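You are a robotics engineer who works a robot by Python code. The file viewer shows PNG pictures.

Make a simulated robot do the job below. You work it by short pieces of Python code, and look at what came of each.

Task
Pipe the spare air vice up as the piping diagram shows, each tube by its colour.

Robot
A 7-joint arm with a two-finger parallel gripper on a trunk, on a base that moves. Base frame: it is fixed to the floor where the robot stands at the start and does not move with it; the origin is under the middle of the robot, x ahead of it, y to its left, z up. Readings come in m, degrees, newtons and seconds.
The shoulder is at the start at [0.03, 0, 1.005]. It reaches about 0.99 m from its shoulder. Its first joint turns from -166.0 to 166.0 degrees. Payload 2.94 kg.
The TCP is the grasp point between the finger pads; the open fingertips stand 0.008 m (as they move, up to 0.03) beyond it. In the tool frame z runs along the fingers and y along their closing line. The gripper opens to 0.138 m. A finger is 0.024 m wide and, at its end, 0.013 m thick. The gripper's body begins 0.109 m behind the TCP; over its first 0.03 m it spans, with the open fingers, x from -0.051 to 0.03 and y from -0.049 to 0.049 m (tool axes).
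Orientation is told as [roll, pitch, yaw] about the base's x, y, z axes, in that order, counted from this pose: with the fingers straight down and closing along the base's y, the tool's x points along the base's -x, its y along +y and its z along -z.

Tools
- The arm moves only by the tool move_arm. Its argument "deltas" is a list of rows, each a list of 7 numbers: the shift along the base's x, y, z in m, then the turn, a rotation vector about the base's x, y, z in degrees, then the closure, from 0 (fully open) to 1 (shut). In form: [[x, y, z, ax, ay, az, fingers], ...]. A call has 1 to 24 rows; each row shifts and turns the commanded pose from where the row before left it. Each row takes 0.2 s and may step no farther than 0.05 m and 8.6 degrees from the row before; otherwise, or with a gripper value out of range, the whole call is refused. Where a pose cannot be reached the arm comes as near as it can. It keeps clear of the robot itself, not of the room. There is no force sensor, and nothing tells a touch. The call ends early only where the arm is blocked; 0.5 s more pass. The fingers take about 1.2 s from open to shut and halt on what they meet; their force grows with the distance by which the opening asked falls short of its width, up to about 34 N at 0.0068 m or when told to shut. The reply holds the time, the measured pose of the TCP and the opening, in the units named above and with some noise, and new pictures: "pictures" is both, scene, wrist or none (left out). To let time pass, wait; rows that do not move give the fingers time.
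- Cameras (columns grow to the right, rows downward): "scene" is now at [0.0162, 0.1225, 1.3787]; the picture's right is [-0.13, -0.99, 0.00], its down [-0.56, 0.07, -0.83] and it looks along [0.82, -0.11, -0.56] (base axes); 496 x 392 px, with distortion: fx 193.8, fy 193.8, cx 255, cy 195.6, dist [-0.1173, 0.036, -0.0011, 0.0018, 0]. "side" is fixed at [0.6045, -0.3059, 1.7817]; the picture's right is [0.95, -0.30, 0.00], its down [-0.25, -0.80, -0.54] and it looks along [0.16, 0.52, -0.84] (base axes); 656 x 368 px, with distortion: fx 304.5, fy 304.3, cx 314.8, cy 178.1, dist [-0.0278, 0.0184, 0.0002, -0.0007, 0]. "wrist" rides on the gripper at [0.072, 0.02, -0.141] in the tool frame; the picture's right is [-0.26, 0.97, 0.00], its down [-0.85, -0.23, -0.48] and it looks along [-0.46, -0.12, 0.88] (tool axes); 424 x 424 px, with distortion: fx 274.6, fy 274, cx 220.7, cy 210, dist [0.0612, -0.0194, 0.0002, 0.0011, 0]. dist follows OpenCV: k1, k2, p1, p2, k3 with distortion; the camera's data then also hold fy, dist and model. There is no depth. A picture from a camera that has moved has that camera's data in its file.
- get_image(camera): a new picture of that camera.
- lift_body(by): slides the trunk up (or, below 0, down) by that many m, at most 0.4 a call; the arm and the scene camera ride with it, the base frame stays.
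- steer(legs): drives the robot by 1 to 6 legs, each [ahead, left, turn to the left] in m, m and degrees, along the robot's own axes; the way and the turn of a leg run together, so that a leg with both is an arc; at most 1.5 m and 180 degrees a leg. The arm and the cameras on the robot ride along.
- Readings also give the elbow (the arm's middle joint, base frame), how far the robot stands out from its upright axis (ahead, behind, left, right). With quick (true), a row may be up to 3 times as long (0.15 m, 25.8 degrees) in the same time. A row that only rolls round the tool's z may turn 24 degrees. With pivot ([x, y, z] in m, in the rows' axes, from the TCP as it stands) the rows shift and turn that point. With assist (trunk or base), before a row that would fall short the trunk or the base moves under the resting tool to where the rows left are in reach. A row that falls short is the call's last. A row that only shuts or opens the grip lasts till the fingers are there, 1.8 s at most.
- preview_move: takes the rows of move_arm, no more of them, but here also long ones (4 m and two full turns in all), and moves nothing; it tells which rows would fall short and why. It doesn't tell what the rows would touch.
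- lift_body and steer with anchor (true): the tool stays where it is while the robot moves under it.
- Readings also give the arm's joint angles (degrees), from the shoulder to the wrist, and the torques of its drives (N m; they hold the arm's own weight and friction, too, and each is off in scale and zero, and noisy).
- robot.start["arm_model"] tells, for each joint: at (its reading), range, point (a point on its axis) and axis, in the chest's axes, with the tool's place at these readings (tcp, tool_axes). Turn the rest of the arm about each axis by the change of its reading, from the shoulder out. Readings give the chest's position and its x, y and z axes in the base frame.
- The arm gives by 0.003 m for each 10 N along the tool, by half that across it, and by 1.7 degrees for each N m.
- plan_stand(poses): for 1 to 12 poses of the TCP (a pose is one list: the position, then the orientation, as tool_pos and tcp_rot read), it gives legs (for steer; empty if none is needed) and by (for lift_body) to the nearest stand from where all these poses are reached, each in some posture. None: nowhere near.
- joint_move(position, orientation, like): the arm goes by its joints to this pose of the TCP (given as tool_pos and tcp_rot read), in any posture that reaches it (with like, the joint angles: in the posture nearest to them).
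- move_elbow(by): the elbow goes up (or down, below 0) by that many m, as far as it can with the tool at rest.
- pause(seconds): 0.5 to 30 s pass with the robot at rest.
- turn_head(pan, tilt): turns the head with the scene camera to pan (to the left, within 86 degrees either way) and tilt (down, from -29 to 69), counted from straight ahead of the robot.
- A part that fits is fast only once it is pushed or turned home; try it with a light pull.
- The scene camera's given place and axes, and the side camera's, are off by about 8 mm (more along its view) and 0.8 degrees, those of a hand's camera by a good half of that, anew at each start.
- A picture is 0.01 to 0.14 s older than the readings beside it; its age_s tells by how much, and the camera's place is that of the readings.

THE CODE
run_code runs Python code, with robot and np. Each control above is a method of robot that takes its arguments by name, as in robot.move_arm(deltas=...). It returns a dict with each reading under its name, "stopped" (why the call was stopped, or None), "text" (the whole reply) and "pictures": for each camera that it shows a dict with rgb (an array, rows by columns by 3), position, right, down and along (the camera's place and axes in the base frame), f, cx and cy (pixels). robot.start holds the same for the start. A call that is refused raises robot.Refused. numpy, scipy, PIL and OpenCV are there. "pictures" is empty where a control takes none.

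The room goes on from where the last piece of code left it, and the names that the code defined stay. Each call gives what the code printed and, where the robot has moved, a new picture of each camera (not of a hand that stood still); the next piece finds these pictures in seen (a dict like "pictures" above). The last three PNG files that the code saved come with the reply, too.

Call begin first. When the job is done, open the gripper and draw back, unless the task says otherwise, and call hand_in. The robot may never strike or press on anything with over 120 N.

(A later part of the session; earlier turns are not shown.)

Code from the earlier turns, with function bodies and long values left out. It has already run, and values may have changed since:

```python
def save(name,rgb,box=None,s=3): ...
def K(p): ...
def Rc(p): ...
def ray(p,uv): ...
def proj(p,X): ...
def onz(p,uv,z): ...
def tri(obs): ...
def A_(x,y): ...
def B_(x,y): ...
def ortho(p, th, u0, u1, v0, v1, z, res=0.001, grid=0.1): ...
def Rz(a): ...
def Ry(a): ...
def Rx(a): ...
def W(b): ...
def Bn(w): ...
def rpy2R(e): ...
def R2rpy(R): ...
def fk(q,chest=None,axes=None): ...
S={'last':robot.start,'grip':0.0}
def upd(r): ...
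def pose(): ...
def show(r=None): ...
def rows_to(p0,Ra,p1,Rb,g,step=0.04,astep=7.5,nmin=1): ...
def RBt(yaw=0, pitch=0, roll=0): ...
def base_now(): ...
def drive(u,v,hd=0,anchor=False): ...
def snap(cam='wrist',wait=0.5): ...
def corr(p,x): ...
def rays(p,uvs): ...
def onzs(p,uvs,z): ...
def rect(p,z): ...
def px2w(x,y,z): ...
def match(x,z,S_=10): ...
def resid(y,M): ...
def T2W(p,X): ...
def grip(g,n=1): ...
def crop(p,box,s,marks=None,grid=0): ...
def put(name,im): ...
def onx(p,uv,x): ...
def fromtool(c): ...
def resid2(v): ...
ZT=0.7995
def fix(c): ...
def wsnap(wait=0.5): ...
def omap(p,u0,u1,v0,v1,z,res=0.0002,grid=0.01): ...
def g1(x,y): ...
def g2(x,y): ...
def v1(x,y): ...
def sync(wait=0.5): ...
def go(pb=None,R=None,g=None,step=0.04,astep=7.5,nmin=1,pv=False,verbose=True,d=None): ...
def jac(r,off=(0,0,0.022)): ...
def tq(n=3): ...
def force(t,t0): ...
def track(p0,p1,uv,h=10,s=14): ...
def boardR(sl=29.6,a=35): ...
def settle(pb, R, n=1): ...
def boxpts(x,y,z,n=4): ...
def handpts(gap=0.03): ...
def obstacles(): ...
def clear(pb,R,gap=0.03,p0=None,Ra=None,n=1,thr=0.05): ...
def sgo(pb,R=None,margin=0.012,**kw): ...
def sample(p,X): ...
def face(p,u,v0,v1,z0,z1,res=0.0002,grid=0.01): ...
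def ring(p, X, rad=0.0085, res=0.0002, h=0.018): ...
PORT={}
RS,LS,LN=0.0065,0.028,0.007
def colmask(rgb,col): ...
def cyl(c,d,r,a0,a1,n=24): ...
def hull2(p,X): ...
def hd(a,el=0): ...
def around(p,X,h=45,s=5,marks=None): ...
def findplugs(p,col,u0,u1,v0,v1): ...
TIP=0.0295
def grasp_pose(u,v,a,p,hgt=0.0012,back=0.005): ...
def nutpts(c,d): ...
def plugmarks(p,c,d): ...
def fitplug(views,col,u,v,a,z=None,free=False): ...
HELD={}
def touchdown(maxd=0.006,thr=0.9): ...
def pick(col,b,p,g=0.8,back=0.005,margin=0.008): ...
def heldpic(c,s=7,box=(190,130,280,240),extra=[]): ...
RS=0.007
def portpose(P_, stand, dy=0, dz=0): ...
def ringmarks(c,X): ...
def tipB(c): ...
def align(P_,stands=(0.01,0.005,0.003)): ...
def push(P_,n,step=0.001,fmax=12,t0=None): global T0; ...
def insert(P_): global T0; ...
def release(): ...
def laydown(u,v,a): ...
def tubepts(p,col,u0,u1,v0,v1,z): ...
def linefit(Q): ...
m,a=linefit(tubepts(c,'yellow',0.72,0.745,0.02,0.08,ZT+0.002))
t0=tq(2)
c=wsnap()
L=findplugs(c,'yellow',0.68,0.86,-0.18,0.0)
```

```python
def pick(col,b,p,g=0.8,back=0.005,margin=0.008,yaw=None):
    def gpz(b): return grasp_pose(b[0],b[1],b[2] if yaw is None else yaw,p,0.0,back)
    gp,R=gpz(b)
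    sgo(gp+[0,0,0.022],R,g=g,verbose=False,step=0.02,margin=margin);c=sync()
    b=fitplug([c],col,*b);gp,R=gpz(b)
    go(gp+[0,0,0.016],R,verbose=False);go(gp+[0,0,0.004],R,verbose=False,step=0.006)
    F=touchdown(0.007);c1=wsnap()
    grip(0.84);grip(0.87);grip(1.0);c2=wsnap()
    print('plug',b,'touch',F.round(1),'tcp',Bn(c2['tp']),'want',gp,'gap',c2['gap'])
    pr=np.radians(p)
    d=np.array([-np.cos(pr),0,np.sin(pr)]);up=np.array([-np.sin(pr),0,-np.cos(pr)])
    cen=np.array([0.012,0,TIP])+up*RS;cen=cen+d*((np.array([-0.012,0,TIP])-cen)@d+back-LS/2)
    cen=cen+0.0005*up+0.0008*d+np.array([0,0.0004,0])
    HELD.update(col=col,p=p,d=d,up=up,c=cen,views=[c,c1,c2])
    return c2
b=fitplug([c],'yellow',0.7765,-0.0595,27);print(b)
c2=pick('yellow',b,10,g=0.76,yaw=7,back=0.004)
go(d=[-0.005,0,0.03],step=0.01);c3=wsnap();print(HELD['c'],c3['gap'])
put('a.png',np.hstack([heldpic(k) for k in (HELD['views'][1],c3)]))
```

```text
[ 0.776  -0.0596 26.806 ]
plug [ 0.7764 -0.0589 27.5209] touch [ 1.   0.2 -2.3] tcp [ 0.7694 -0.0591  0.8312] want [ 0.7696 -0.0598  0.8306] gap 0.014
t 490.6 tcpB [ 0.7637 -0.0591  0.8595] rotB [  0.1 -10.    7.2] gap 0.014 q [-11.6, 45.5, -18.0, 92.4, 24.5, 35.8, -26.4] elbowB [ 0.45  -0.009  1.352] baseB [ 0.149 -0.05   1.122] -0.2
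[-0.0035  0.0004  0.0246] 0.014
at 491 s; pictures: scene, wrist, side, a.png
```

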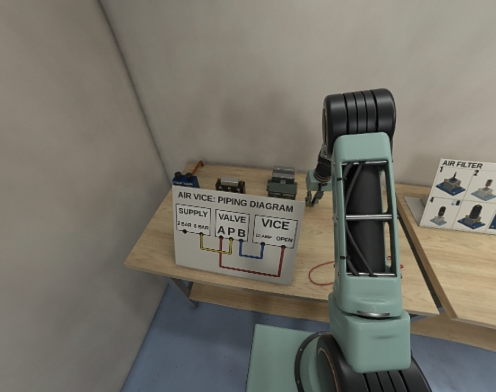

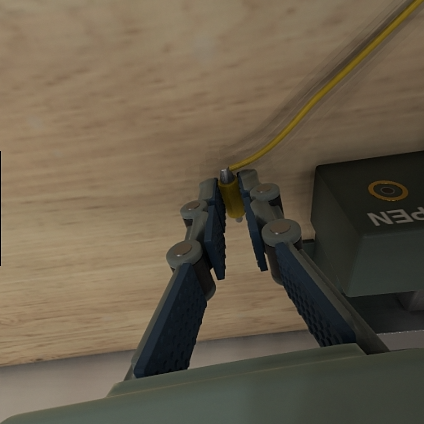

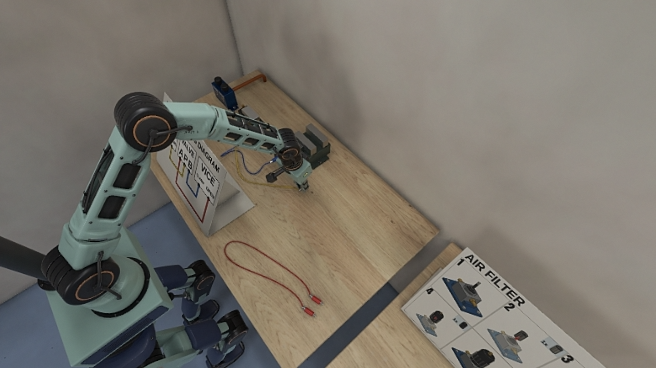

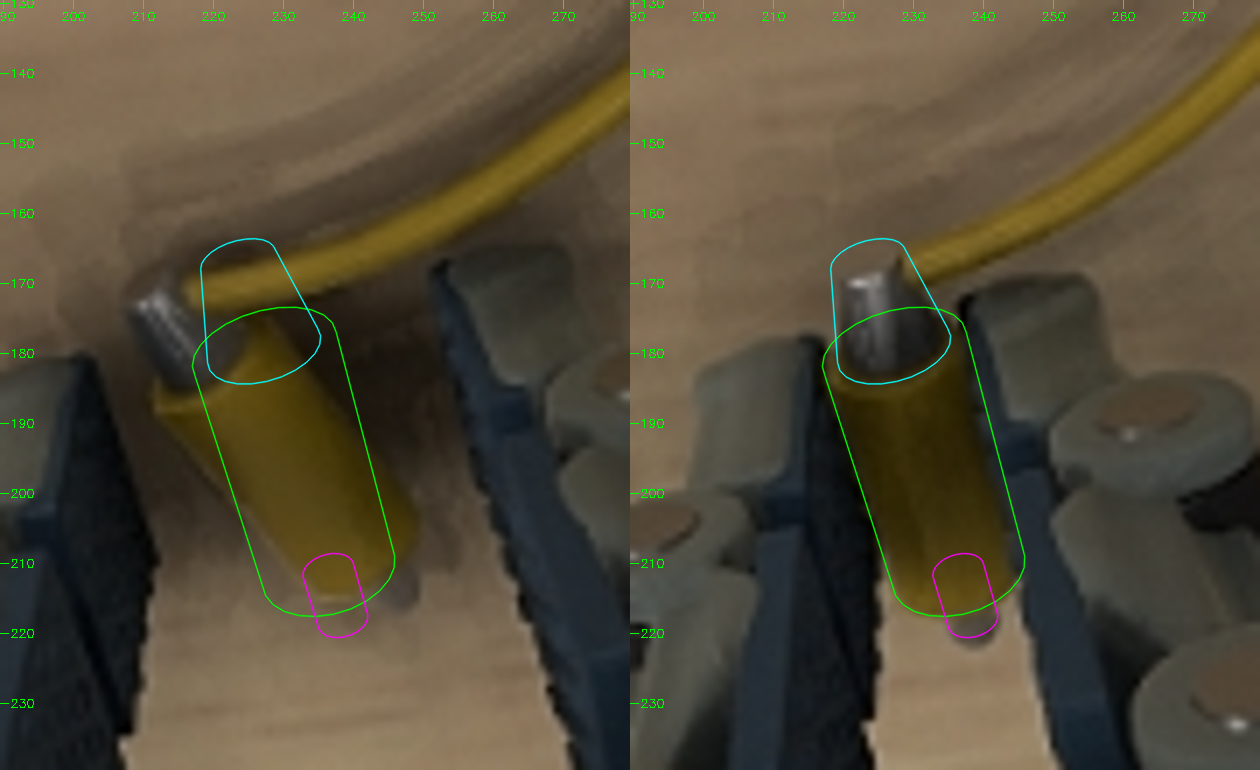

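```python
sgo([0.73,-0.02,0.94],RBt(0,8),step=0.015)
sgo([0.72,0.06,1.07],RBt(0,5),step=0.015)
sgo([0.72,0.14,1.14],RBt(0,5),step=0.015)
drive(0.14,0.22);sync()
put('b.png',crop(snap('side'),(170,40,380,260),4))
```

```text
clear {'board': 0.038, 'vice': 0.018, 'table': 0.029}
t 492.9 tcpB [ 0.7286 -0.02    0.9385] rotB [-0.2 -7.8  0.3] gap 0.014 q [-22.2, 35.4, -24.8, 96.5, 19.7, 44.3, -11.3] elbowB [0.398 0.022 1.4  ] baseB [ 0.149 -0.05   1.122] -0.2
clear {'board': 0.038, 'vice': 0.032}
t 495.5 tcpB [0.7201 0.0573 1.0701] rotB [ 0.1 -4.7 -0.1] gap 0.014 q [-31.9, 29.3, -28.3, 83.1, 14.1, 66.4, 2.0] elbowB [0.359 0.037 1.421] baseB [ 0.149 -0.05   1.122] -0.2
t 497.6 tcpB [0.7195 0.138  1.1394] rotB [ 0.1 -4.7 -0.1] gap 0.014 q [-36.9, 30.9, -26.9, 68.6, 12.7, 78.8, 11.8] elbowB [0.355 0.06  1.414] baseB [ 0.149 -0.05   1.122] -0.2
t 500.6 tcpB [0.7086 0.4113 1.1388] rotB [ 0.2 -4.8  0.4] gap 0.014 q [-36.8, 31.0, -26.9, 68.5, 12.7, 78.8, 11.8] elbowB [0.345 0.325 1.415] baseB [0.136 0.212 1.122] 0.6
at 502 s; pictures: scene, wrist, side, b.png
```

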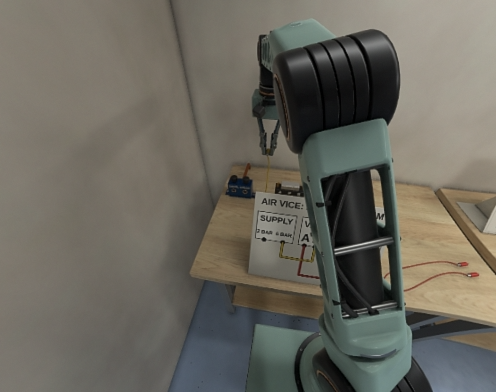

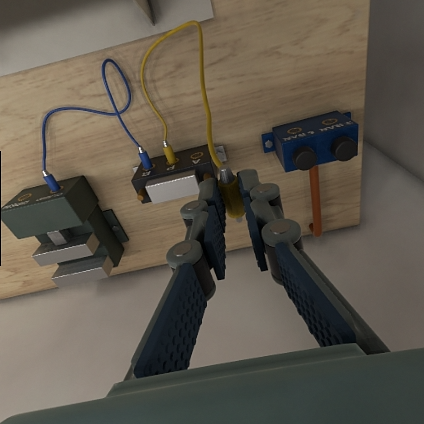

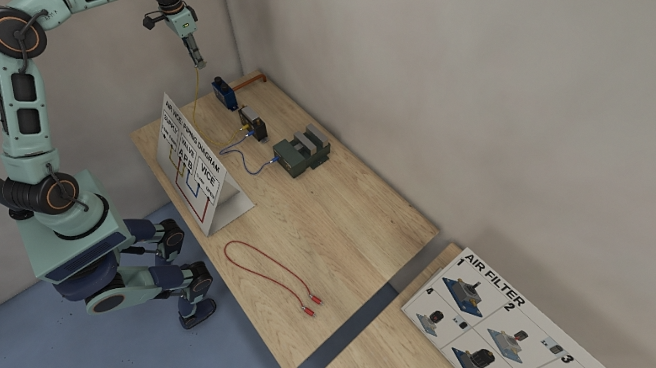

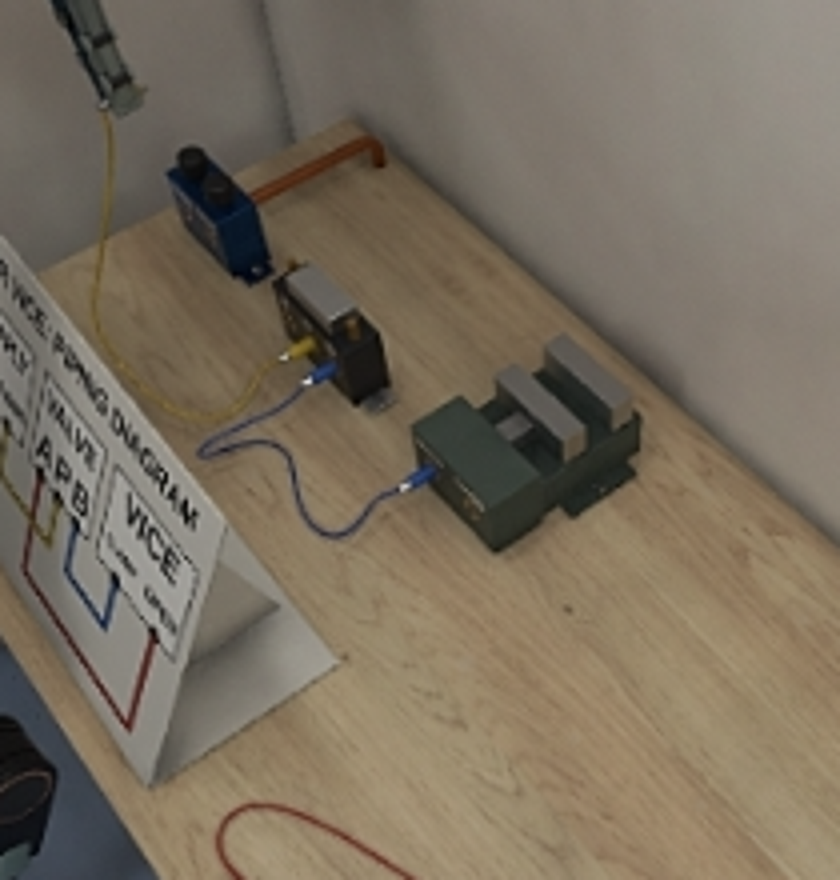

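```python
drive(0.14,0.33,anchor=True);sync()
sgo([0.70,0.55,1.0],RBt(0,6),step=0.02)
sgo([0.705,0.57,0.885],RBt(0,10),step=0.02)
pb,R=portpose(PORT['6'],0.015);print(pb)
sgo(pb,R,step=0.015);sync()
c,X=align(PORT['6'],(0.009,0.005,0.003))
put('a.png',heldpic(c,7,(185,150,295,280),ringmarks(c,PORT['6'])))
```

```text
t 505.5 tcpB [0.7082 0.4122 1.1384] rotB [ 0.2 -4.9  0.5] gap 0.014 q [-28.4, 24.7, -28.1, 78.1, 11.8, 75.2, 0.0] elbowB [0.339 0.402 1.438] baseB [0.14  0.333 1.123] 0.0
t 508.5 tcpB [0.7015 0.5491 1.0018] rotB [ 0.1 -6.  -0.1] gap 0.014 q [-39.4, 34.3, -23.1, 85.9, 12.9, 56.9, 14.0] elbowB [0.358 0.467 1.402] baseB [0.14  0.333 1.123] 0.0
t 510.2 tcpB [0.7048 0.5698 0.8847] rotB [  0.2 -10.1  -0.1] gap 0.014 q [-41.6, 43.6, -22.0, 91.9, 17.1, 38.6, 13.9] elbowB [0.38  0.504 1.361] baseB [0.14  0.333 1.123] 0.0
[0.7362 0.5143 0.8697]
clear {'supply': 0.025, 'table': 0.039}
t 511.6 tcpB [0.7367 0.5157 0.8703] rotB [  0.2 -10.1  -0.1] gap 0.014 q [-33.3, 45.8, -19.9, 90.2, 17.8, 37.5, 7.0] elbowB [0.413 0.472 1.349] baseB [0.14  0.333 1.123] 0.0
err mm [14.5 -0.9  0.3] score 0.76 axis [ 1.    -0.002  0.001]
err mm [ 9.7  0.3 -0.3] score 0.62 axis [ 1.    -0.002  0.   ]
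err mm [ 4.9  0.4 -0.4] score 0.47 axis [ 1.    -0.002  0.001]
err mm [1.7 0.1 0.8] score 0.37
at 516 s; pictures: scene, wrist, side, a.png
```

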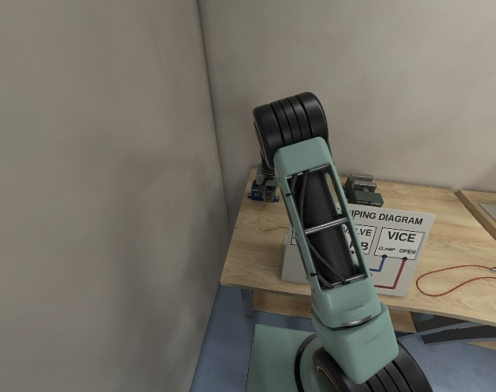

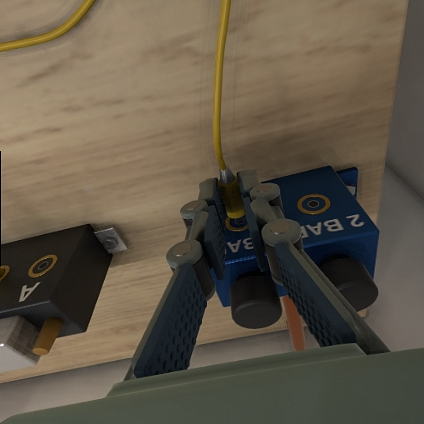

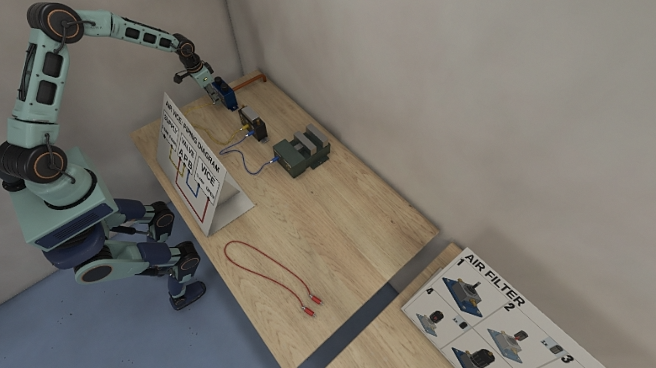

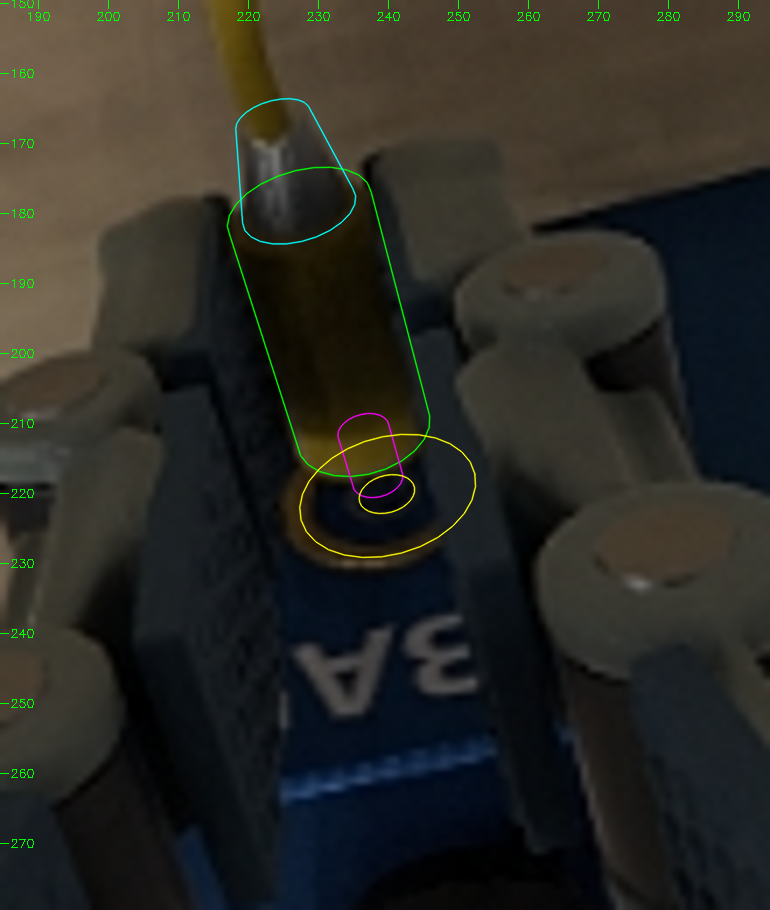

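```python
c1,c2=insert(PORT['6'])
put('a.png',np.hstack([heldpic(k,7,(195,160,285,260),ringmarks(k,PORT['6'])) for k in (c1,c2)]))
```

```text
0 cmd 0.7513 tip [-0.5  0.5 -0.2] F [1.1 0.4 0.9]
1 cmd 0.7528 tip [ 0.3 -0.3 -0.8] F [2.9 0.  2. ]
2 cmd 0.7543 tip [ 0.3 -1.1 -1.2] F [ 4.5 -0.4  1.5]
3 cmd 0.7558 tip [ 1.7  0.2 -1.5] F [5.9 0.9 1.2]
4 cmd 0.7573 tip [ 2.2 -0.4 -1.4] F [7.2 1.5 1.3]
5 cmd 0.7588 tip [ 2.5  0.4 -1.2] F [8.7 0.7 0.9]
6 cmd 0.7603 tip [ 2.8 -0.6 -1.5] F [11.   0.9  0.5]
7 cmd 0.7618 tip [ 3.1 -0.7 -1.6] F [11.8  1.   0.4]
8 cmd 0.7633 tip [ 2.8 -0.  -0.7] F [13.4  1.5  0. ]
9 cmd 0.7648 tip [ 7.1 -0.6 -1.1] F [10.8  0.6 -0.1]
10 cmd 0.7663 tip [ 7.5 -1.6 -0.9] F [12.1  1.3  1.3]
11 cmd 0.7678 tip [ 7.5 -1.6 -0.9] F [14.3  1.9 -0.7]
12 cmd 0.7693 tip [ 7.2 -1.1 -1.1] F [17.6  1.1  0.4]
13 cmd 0.7708 tip [ 7.3 -1.1 -1.1] F [19.5  1.3  0. ]
 pull cmd 0.7628 tip [ 7.  -0.9 -1. ] F [6.7 1.6 1.9]
 pull cmd 0.7618 tip [ 6.9 -1.  -1. ] F [5.3 1.2 1.6]
 pull cmd 0.7608 tip [ 7.8 -0.9 -0.8] F [3.5 0.7 2. ]
 pull cmd 0.7598 tip [ 7.7 -0.8 -1.1] F [1.6 1.7 2.3]
 pull cmd 0.7588 tip [ 7.7 -0.8 -1. ] F [-0.1  2.5  3. ]
 pull cmd 0.7578 tip [ 7.9 -1.8 -1.3] F [-1.7  2.4  3.4]
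 pull cmd 0.7568 tip [ 7.9 -1.8 -1.3] F [-1.8  2.3  3.7]
 pull cmd 0.7558 tip [ 8.2 -1.5 -0.9] F [-3.3  2.   3.7]
 pull cmd 0.7548 tip [ 7.7 -0.5 -0.5] F [-4.9  1.6  4.1]
rest [-0.5  0.8  3.1]
at 551 s; pictures: scene, wrist, side, a.png
```

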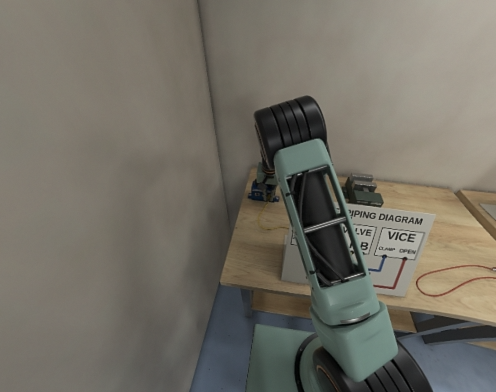

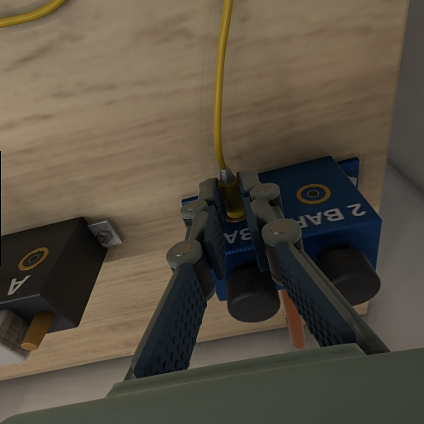

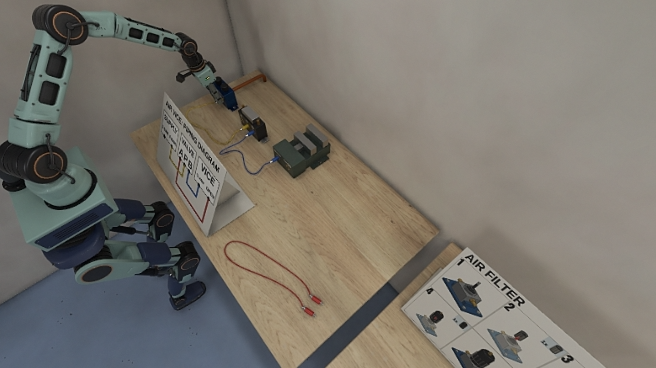

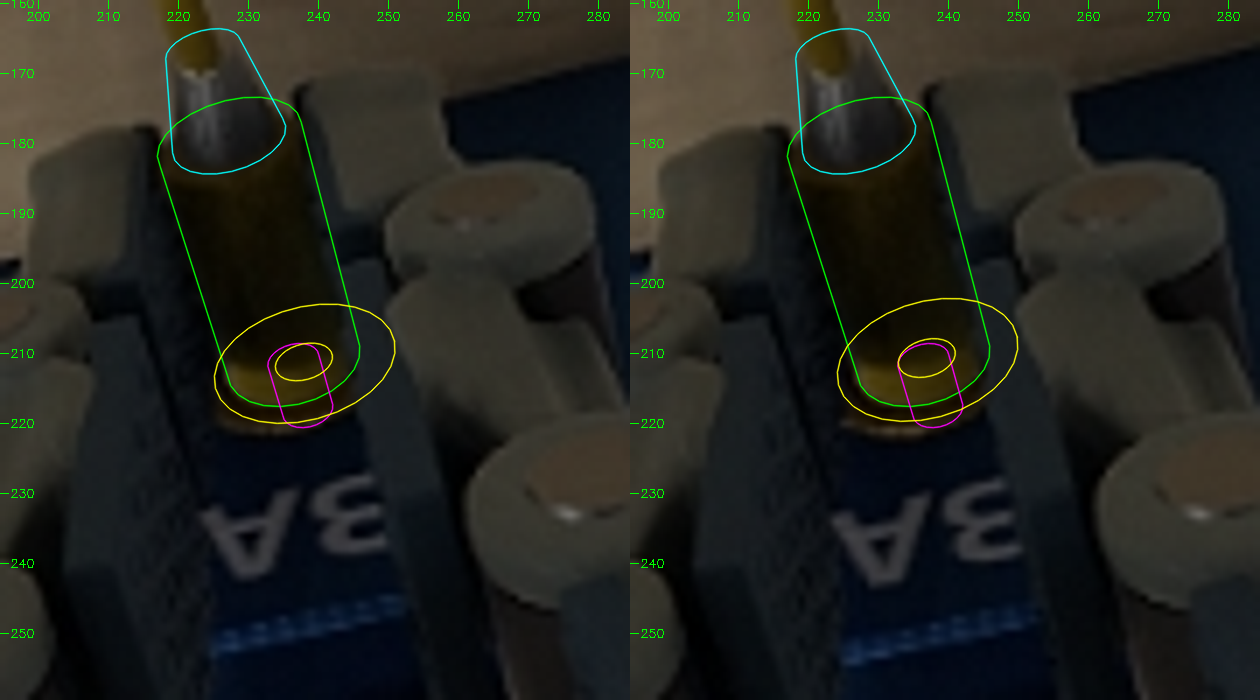

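```python
go(d=[0,0,-0.0007],verbose=False);release()
sgo([0.72,0.50,0.98],RBt(0,0))
sgo([0.69,0.44,1.08],RBt(0,-15),g=0.3);cb=wsnap()
put('b.png',omap(cb,0.48,0.85,0.15,0.66,ZT,0.0005,0.05))
sgo([0.72,0.30,1.05],RBt(0,0),g=0.6)
drive(0.11,-0.24);sync()
sgo([0.58,-0.36,0.92],RBt(-65,5));c=wsnap()
L=findplugs(c,'red',0.48,0.62,-0.44,-0.32);print(L)
```

```text
clear {'supply': 0.022}
t 555.6 tcpB [0.719  0.4996 0.9814] rotB [ 0.  -0.1 -0.2] gap 0.0275 q [-30.5, 39.4, -20.7, 80.1, 14.5, 63.1, 7.7] elbowB [0.395 0.448 1.382] baseB [0.14  0.333 1.123] 0.0
t 556.8 tcpB [0.6895 0.4397 1.0785] rotB [ 0.1 15.  -0.1] gap 0.0965 q [-21.5, 39.4, -20.1, 64.3, 13.8, 93.3, 3.0] elbowB [0.409 0.414 1.38 ] baseB [0.14  0.333 1.123] 0.0
t 558.6 tcpB [0.7202 0.3004 1.0504] rotB [0.  0.3 0. ] gap 0.0559 q [-13.2, 32.5, -24.5, 80.5, 13.6, 70.2, -12.6] elbowB [0.39  0.367 1.408] baseB [0.14  0.333 1.124] 0.0
t 564.1 tcpB [ 0.6907 -0.2679  1.0493] rotB [-0.2 -0.1  0.3] gap 0.0559 q [-13.4, 32.0, -24.5, 81.3, 13.5, 69.5, -12.5] elbowB [ 0.355 -0.201  1.413] baseB [ 0.113 -0.243  1.125] 0.2
t 566.8 tcpB [ 0.5777 -0.3589  0.9204] rotB [  0.   -5.2 -65.3] gap 0.0559 q [-18.7, 30.3, -38.6, 114.6, 23.0, 39.6, 32.6] elbowB [ 0.339 -0.196  1.419] baseB [ 0.113 -0.243  1.125] 0.2
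[(np.float64(0.5615), np.float64(-0.3794), np.float64(107.1), np.int32(365)), (np.float64(0.5234), np.float64(-0.3909), np.float64(105.5), np.int32(378))]
at 567 s; pictures: scene, wrist, side, b.png
```

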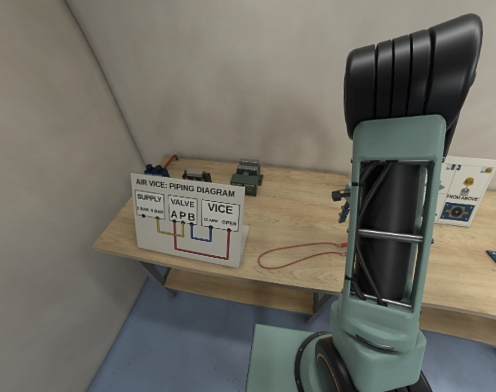

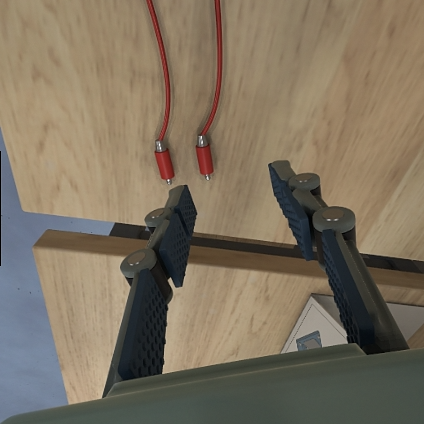

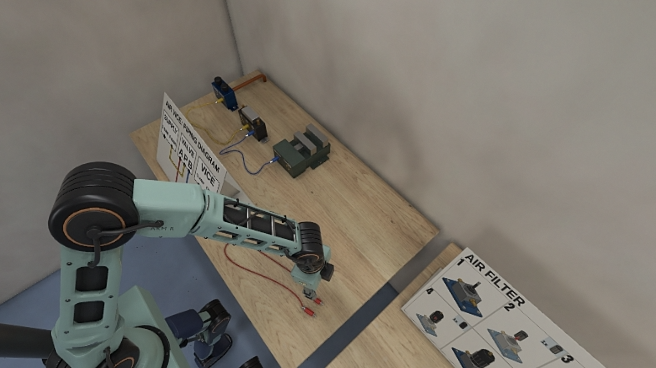

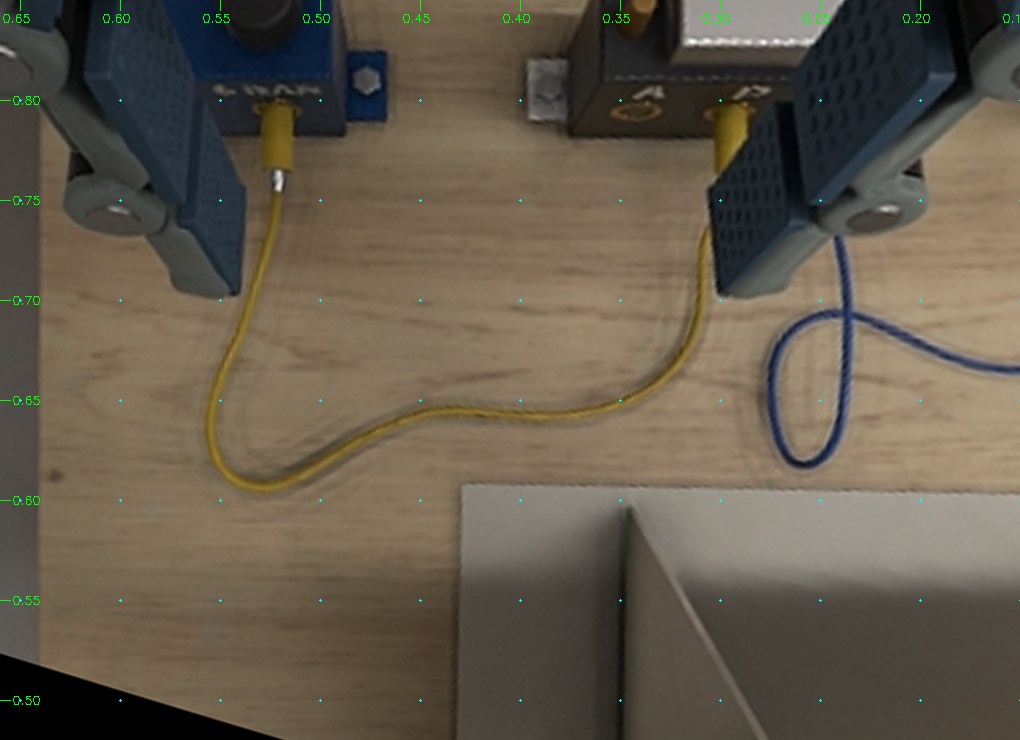

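```python
b=fitplug([c],'red',0.5615,-0.3775,-73);print(b)
c2=pick('red',b,10)
go(d=[0.005,0,0.03],step=0.01);c3=wsnap();print(HELD['c'],c3['gap'])
put('a.png',np.hstack([heldpic(k) for k in (HELD['views'][1],c3)]))
sgo([0.68,-0.36,0.93],RBt(-50,10),step=0.015)
sgo([0.80,-0.27,0.96],RBt(-15,10),step=0.015)
```

```text
[  0.5607  -0.3771 -73.2758]
plug [  0.561   -0.378  -73.3132] touch [ 0.3 -0.8 -1.3] tcp [ 0.5592 -0.3717  0.8308] want [ 0.5587 -0.3704  0.8306] gap 0.0138
t 581.4 tcpB [ 0.565  -0.3717  0.8605] rotB [  0.  -10.3 -73.4] gap 0.0138 q [-20.3, 37.5, -38.5, 119.3, 29.3, 27.8, 36.8] elbowB [ 0.375 -0.178  1.395] baseB [ 0.113 -0.243  1.125] 0.2
[-0.0045  0.0004  0.0248] 0.0138
clear {'table': 0.03}
t 584.4 tcpB [ 0.682  -0.3608  0.9301] rotB [ -0.2 -10.2 -49.9] gap 0.0138 q [-15.5, 38.8, -34.3, 97.3, 21.1, 42.8, 24.3] elbowB [ 0.387 -0.193  1.391] baseB [ 0.113 -0.243  1.125] 0.2
t 586.9 tcpB [ 0.7998 -0.2725  0.9588] rotB [ -0.1 -10.2 -15.2] gap 0.0138 q [-10.6, 47.7, -22.1, 70.3, 17.2, 55.0, 3.4] elbowB [ 0.427 -0.2    1.343] baseB [ 0.113 -0.243  1.125] 0.2
at 587 s; pictures: scene, wrist, side, a.png
```

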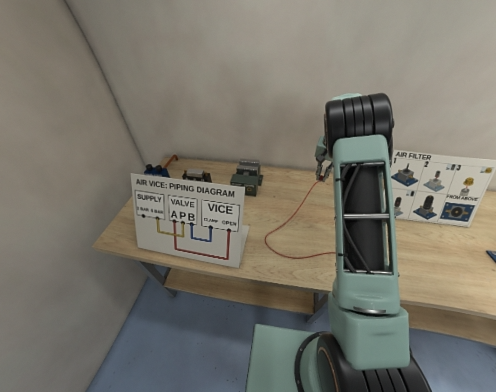

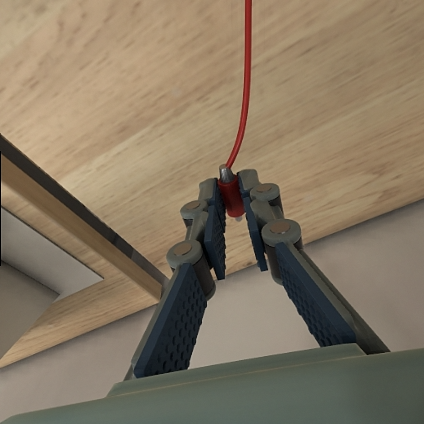

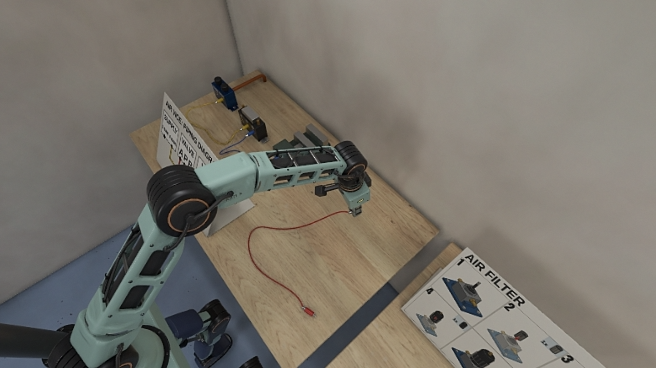

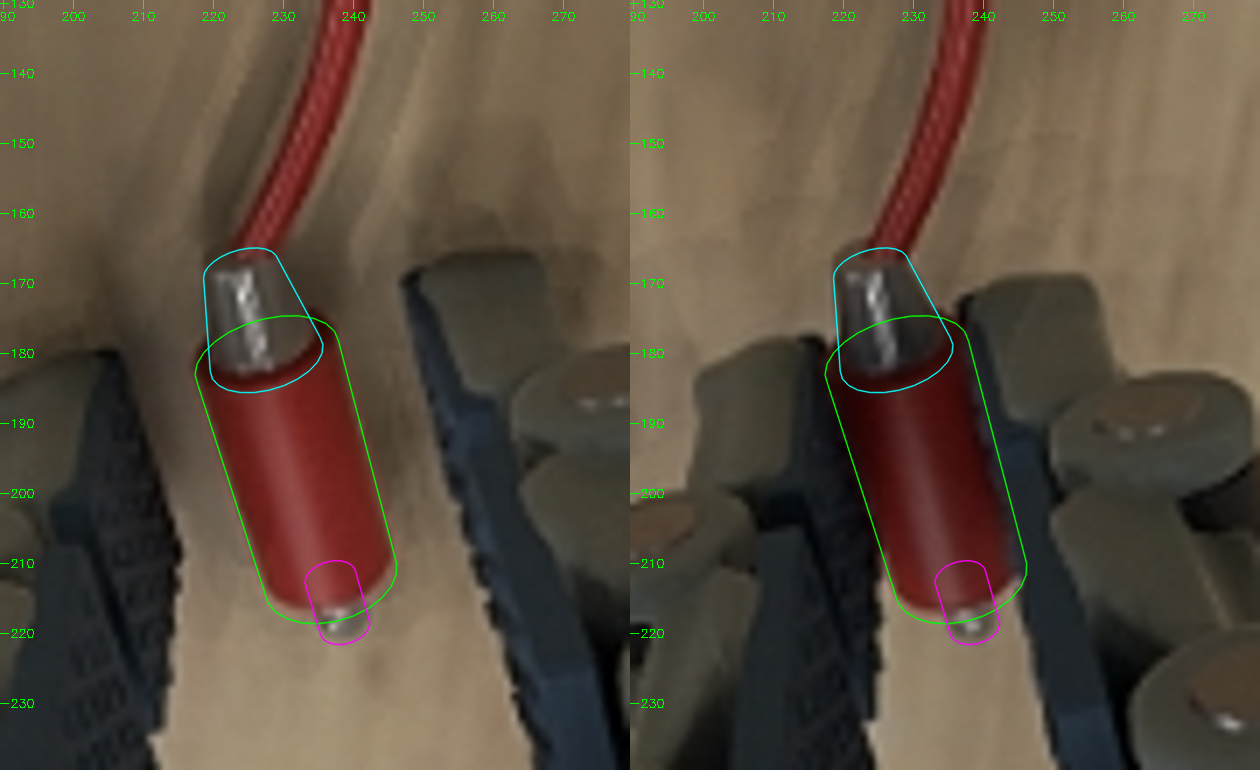

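```python
HELD['c']=HELD['c']-0.0016*HELD['d']
sgo([0.80,-0.12,0.97],RBt(0,10),step=0.015)
drive(0.14,-0.08,anchor=True);sync()
sgo([0.745,-0.02,0.95],RBt(0,8),step=0.015)
sgo([0.735,0.042,0.91],RBt(0,8),step=0.015)
pb,R=portpose(PORT['OPEN'],0.015);print(pb)
sgo(pb,R,step=0.015);sync()
c,X=align(PORT['OPEN'],(0.009,0.005,0.003))
put('a.png',heldpic(c,7,(185,150,295,280),ringmarks(c,PORT['OPEN'])))
```

```text
t 589.4 tcpB [ 0.7999 -0.1202  0.9684] rotB [  0.  -10.3  -0. ] gap 0.0138 q [-21.6, 48.4, -19.7, 66.5, 15.4, 57.4, 2.6] elbowB [ 0.415 -0.142  1.341] baseB [ 0.113 -0.243  1.124] 0.2
t 593.3 tcpB [ 0.8004 -0.1251  0.9685] rotB [ -0.  -10.3  -0.5] gap 0.0138 q [-6.9, 41.8, -17.9, 78.1, 16.3, 52.2, -14.3] elbowB [ 0.433 -0.059  1.372] baseB [ 0.139 -0.081  1.125] -0.4
clear {'vice': 0.032}
t 596.0 tcpB [ 0.744  -0.0204  0.9499] rotB [-0.1 -7.8 -0.2] gap 0.0138 q [-19.4, 36.9, -18.0, 90.2, 13.5, 47.2, -3.2] elbowB [ 0.404 -0.012  1.39 ] baseB [ 0.139 -0.081  1.125] -0.4
clear {'board': 0.039, 'vice': 0.021}
t 597.4 tcpB [0.7345 0.0428 0.9092] rotB [-0.1 -7.8 -0. ] gap 0.0138 q [-25.3, 40.5, -17.1, 91.3, 13.7, 42.4, 3.2] elbowB [0.409 0.02  1.376] baseB [ 0.139 -0.081  1.125] -0.4
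[0.7342 0.0413 0.8695]
clear {'board': 0.026, 'vice': 0.027, 'table': 0.038}
t 598.4 tcpB [0.7328 0.0412 0.8682] rotB [  0.3 -10.1  -0. ] gap 0.0138 q [-24.4, 42.9, -15.4, 95.1, 15.0, 33.9, 1.9] elbowB [0.417 0.023 1.367] baseB [ 0.139 -0.081  1.125] -0.4
err mm [15.6  0.2 -0. ] score 0.70 axis [ 1.    -0.     0.002]
err mm [ 9.6 -0.2 -0.4] score 0.65 axis [1. 0. 0.]
err mm [ 4.  -0.2 -0.3] score 0.53 axis [1.    0.    0.001]
err mm [ 3.4 -0.3  0.5] score 0.53
at 603 s; pictures: scene, wrist, side, a.png
```

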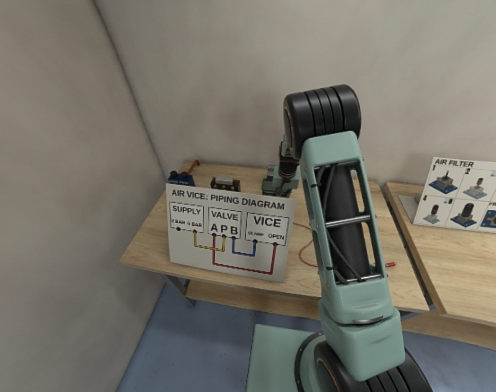

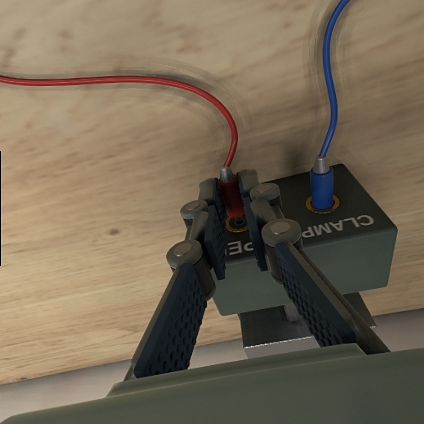

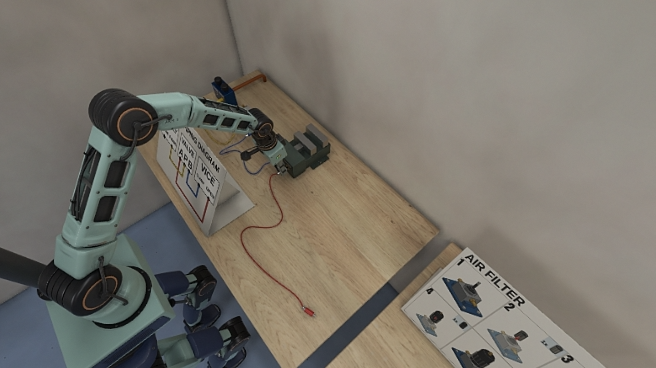

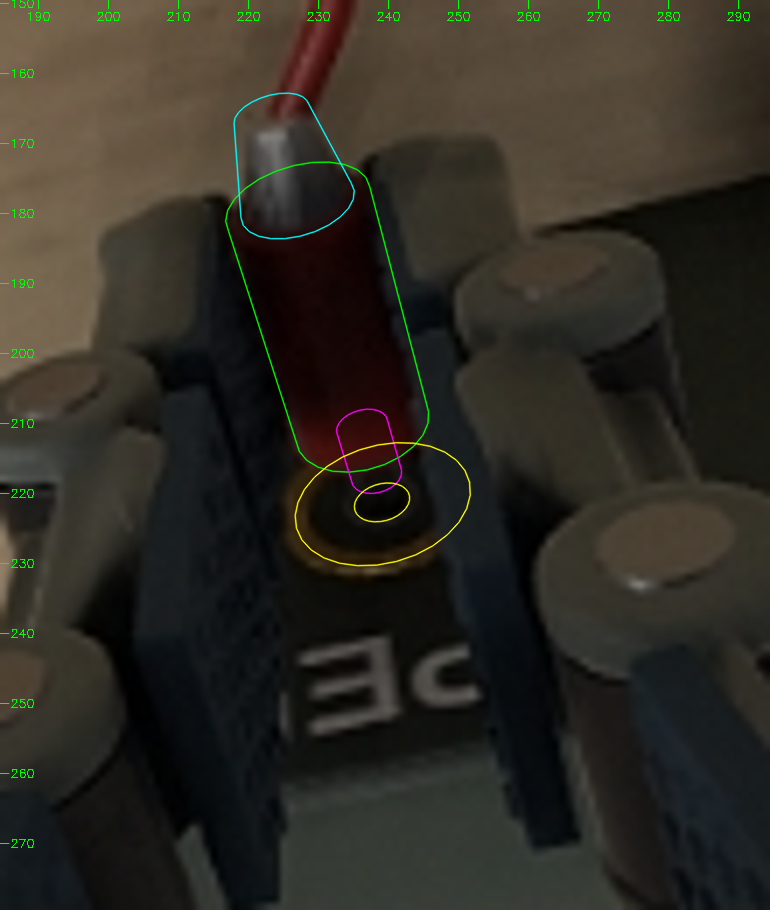

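```python
c1,c2=insert(PORT['OPEN'])
put('a.png',np.hstack([heldpic(k,7,(195,160,285,260),ringmarks(k,PORT['OPEN'])) for k in (c1,c2)]))
```

```text
0 cmd 0.7483 tip [-2.1  0.  -0.9] F [ 1.2  1.4 -1.1]
1 cmd 0.7498 tip [ 0.6 -0.8 -1. ] F [ 2.4  0.7 -1.3]
2 cmd 0.7513 tip [ 0.3  0.2 -1.4] F [ 3.9  0.8 -1.4]
3 cmd 0.7528 tip [ 1.5 -0.3 -0.9] F [ 5.7  1.2 -1.2]
4 cmd 0.7543 tip [ 1.8 -0.3 -0.9] F [ 6.9  1.2 -1.3]
5 cmd 0.7558 tip [ 2.7  0.3 -0.8] F [ 9.   1.6 -3.1]
6 cmd 0.7573 tip [ 2.8  0.2 -0.7] F [10.3  1.7 -2. ]
7 cmd 0.7588 tip [ 2.8 -0.1 -1. ] F [12.4  2.1 -3.5]
8 cmd 0.7603 tip [ 5.7  0.3 -1.2] F [13.4  2.3 -1.9]
9 cmd 0.7618 tip [ 7.8 -0.6 -1.5] F [10.   2.1 -2.9]
10 cmd 0.7633 tip [ 8.3 -0.7 -1.3] F [11.8  2.2 -1.9]
11 cmd 0.7648 tip [ 7.5 -0.5 -1.5] F [14.1  0.6 -2.3]
12 cmd 0.7663 tip [ 7.6 -0.6 -1.6] F [15.9  1.2 -2.6]
13 cmd 0.7678 tip [ 7.5 -0.6 -1. ] F [19.4  1.7 -2.6]
 pull cmd 0.7598 tip [ 8.1  0.  -1.7] F [ 5.6  0.7 -0.3]
 pull cmd 0.7588 tip [ 7.9  0.2 -2. ] F [ 4.2  1.7 -0.2]
 pull cmd 0.7578 tip [ 7.8 -0.9 -1. ] F [2.4 1.5 0.1]
 pull cmd 0.7568 tip [ 7.9 -0.9 -1. ] F [0.  1.4 2. ]
 pull cmd 0.7558 tip [ 7.3 -0.7 -1.1] F [-0.2  1.4  2. ]
 pull cmd 0.7548 tip [ 7.3 -0.2 -1. ] F [-4.6  2.7  2.4]
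rest [1.3 2.4 1.5]
at 634 s; pictures: scene, wrist, side, a.png
```

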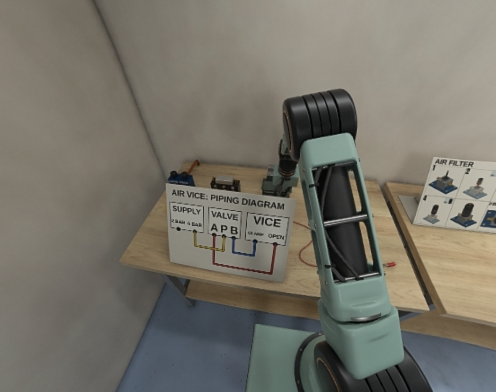

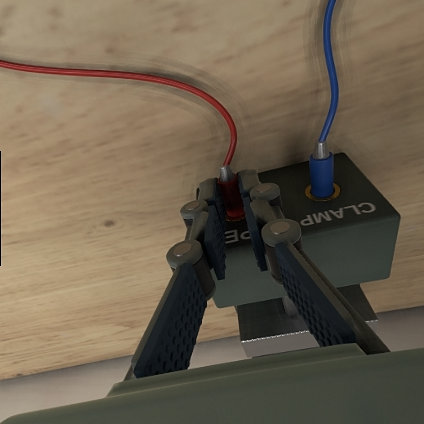

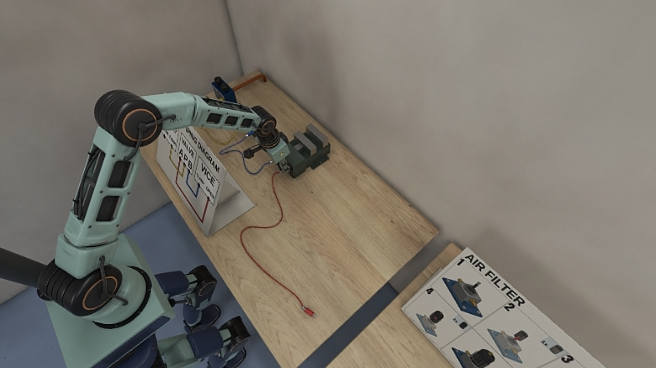

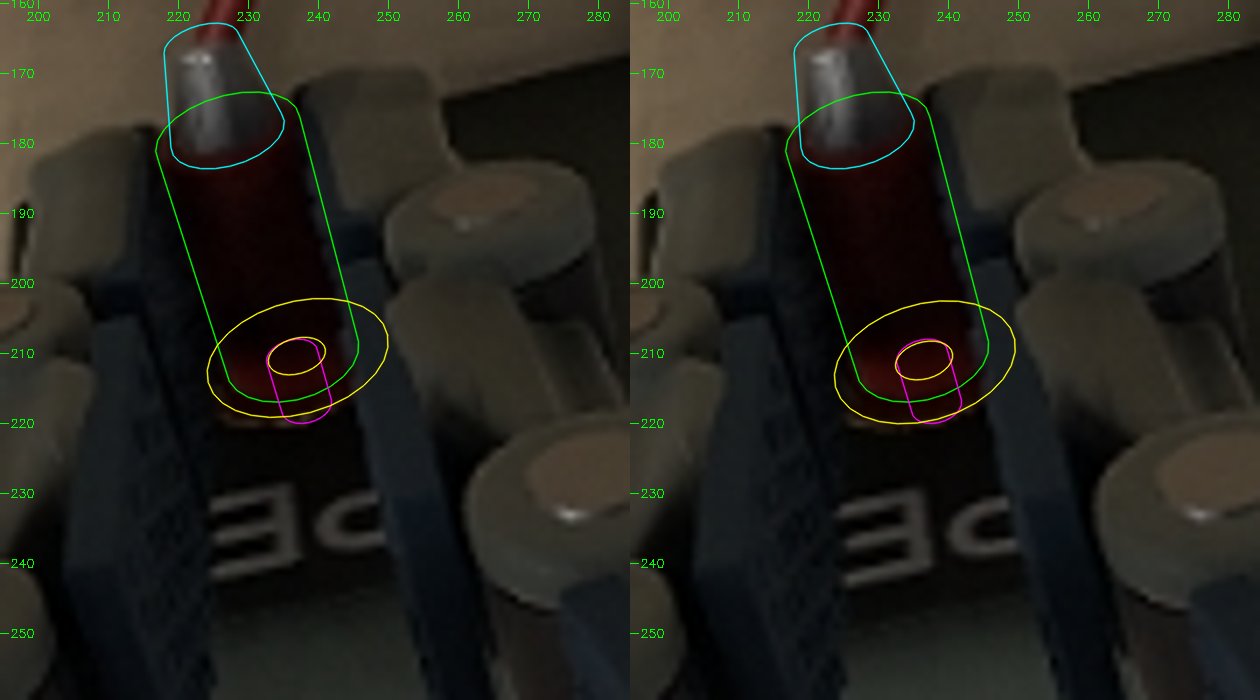

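```python
go(d=[0,-0.001,0],verbose=False);release()
sgo([0.72,-0.05,0.98],RBt(0,0),g=0.6)
drive(0.12,-0.20);sync()
sgo([0.55,-0.37,0.92],RBt(-65,5));c=wsnap()
L=findplugs(c,'red',0.46,0.62,-0.45,-0.30);print(L)
put('a.png',omap(c,0.46,0.62,-0.45,-0.28,ZT+RS,0.0003,0.02))
```

```text
clear {'vice': 0.034}
t 637.8 tcpB [ 0.7219 -0.0487  0.9797] rotB [-0.1 -0.1  0.1] gap 0.0555 q [-16.2, 36.0, -18.6, 85.6, 12.4, 60.4, -5.6] elbowB [ 0.4   -0.026  1.397] baseB [ 0.139 -0.081  1.124] -0.4
t 639.3 tcpB [ 0.7035 -0.1653  0.9798] rotB [-0.1 -0.1  0.4] gap 0.0555 q [-16.2, 36.0, -18.7, 85.6, 12.3, 60.4, -5.6] elbowB [ 0.384 -0.143  1.398] baseB [ 0.12  -0.196  1.124] -0.1
t 642.3 tcpB [ 0.5466 -0.3709  0.9208] rotB [  0.1  -5.1 -65. ] gap 0.0555 q [-9.5, 26.9, -36.5, 118.9, 20.7, 36.9, 25.3] elbowB [ 0.34  -0.186  1.43 ] baseB [ 0.12  -0.196  1.124] -0.1
[(np.float64(0.5233), np.float64(-0.3932), np.float64(106.4), np.int32(365))]
at 643 s; pictures: scene, wrist, side, a.png
```

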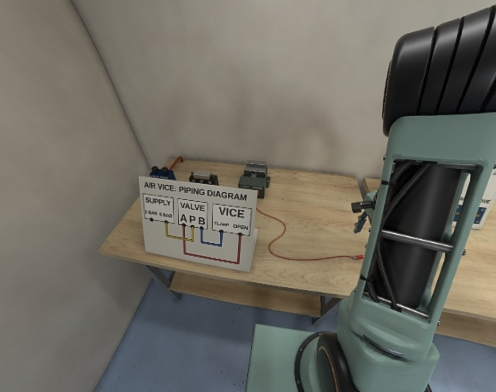

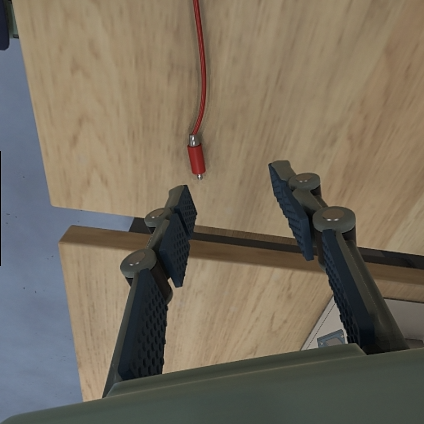

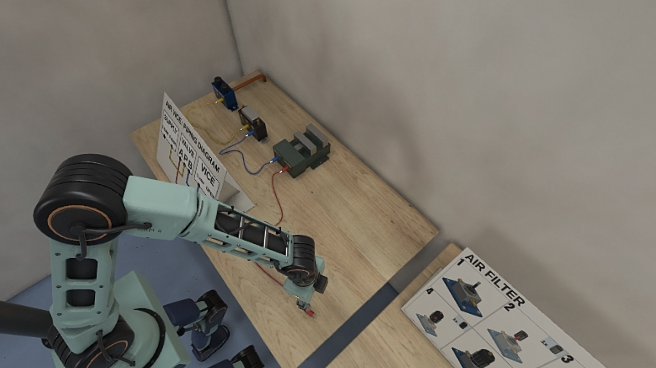

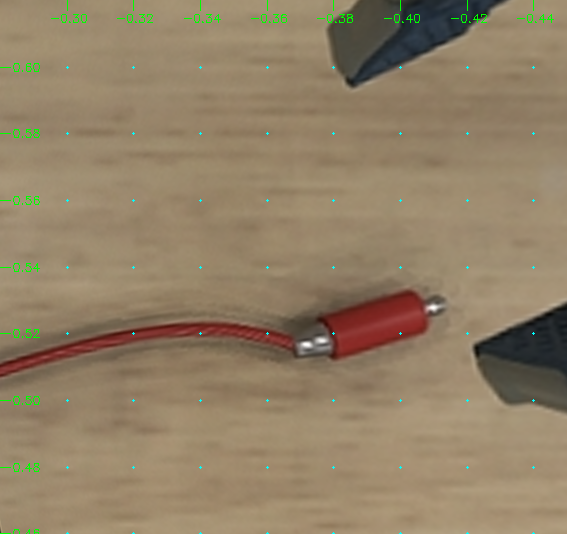

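```python
b=fitplug([c],'red',0.5228,-0.3915,-73);print(b)
c2=pick('red',b,10,back=0.0055)
go(d=[0.005,0,0.03],step=0.01);c3=wsnap();print(HELD['c'],c3['gap'])
put('a.png',np.hstack([heldpic(k) for k in (HELD['views'][1],c3)]))
sgo([0.64,-0.40,1.0],RBt(-45,10),step=0.015)
sgo([0.74,-0.34,1.15],RBt(-15,10),step=0.015)
upd(robot.lift_body(by=0.09));sync();show()
sgo([0.75,-0.20,1.32],RBt(0,10),step=0.015)
```

```text
[  0.5225  -0.3907 -73.2142]
plug [  0.5226  -0.3902 -73.1508] touch [ 0.1 -0.1 -2.2] tcp [ 0.5214 -0.381   0.8302] want [ 0.5201 -0.3822  0.8306] gap 0.0142
t 657.7 tcpB [ 0.5271 -0.3801  0.8606] rotB [  0.  -10.1 -73.1] gap 0.0142 q [-9.1, 32.9, -34.6, 125.3, 26.6, 22.7, 29.1] elbowB [ 0.369 -0.183  1.408] baseB [ 0.12  -0.196  1.124] -0.1
[-0.005   0.0004  0.0249] 0.0142
clear {'table': 0.029}
t 661.3 tcpB [ 0.6426 -0.3987  1.0011] rotB [  0.   -9.9 -44.9] gap 0.0142 q [-6.4, 28.0, -34.4, 100.1, 16.0, 47.9, 11.6] elbowB [ 0.345 -0.195  1.427] baseB [ 0.12  -0.196  1.124] -0.1
t 664.2 tcpB [ 0.7411 -0.3408  1.1492] rotB [ -0.1 -10.  -15. ] gap 0.0142 q [-2.0, 31.7, -25.8, 66.0, 14.2, 75.2, -6.4] elbowB [ 0.369 -0.208  1.414] baseB [ 0.12  -0.196  1.124] -0.1
t 666.4 tcpB [ 0.7418 -0.3415  1.2396] rotB [  0.  -10.  -15.1] gap 0.0142 q [-2.9, 31.9, -27.4, 65.9, 15.2, 75.5, -6.9] elbowB [ 0.366 -0.202  1.503] baseB [ 0.12  -0.196  1.214] -0.1
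t 669.1 tcpB [ 0.7498 -0.199   1.3207] rotB [  0.5 -10.1  -0. ] gap 0.0142 q [-11.2, 30.9, -22.0, 52.8, 12.7, 88.2, -6.2] elbowB [ 0.364 -0.17   1.506] baseB [ 0.12  -0.196  1.214] -0.1
at 669 s; pictures: scene, wrist, side, a.png
```

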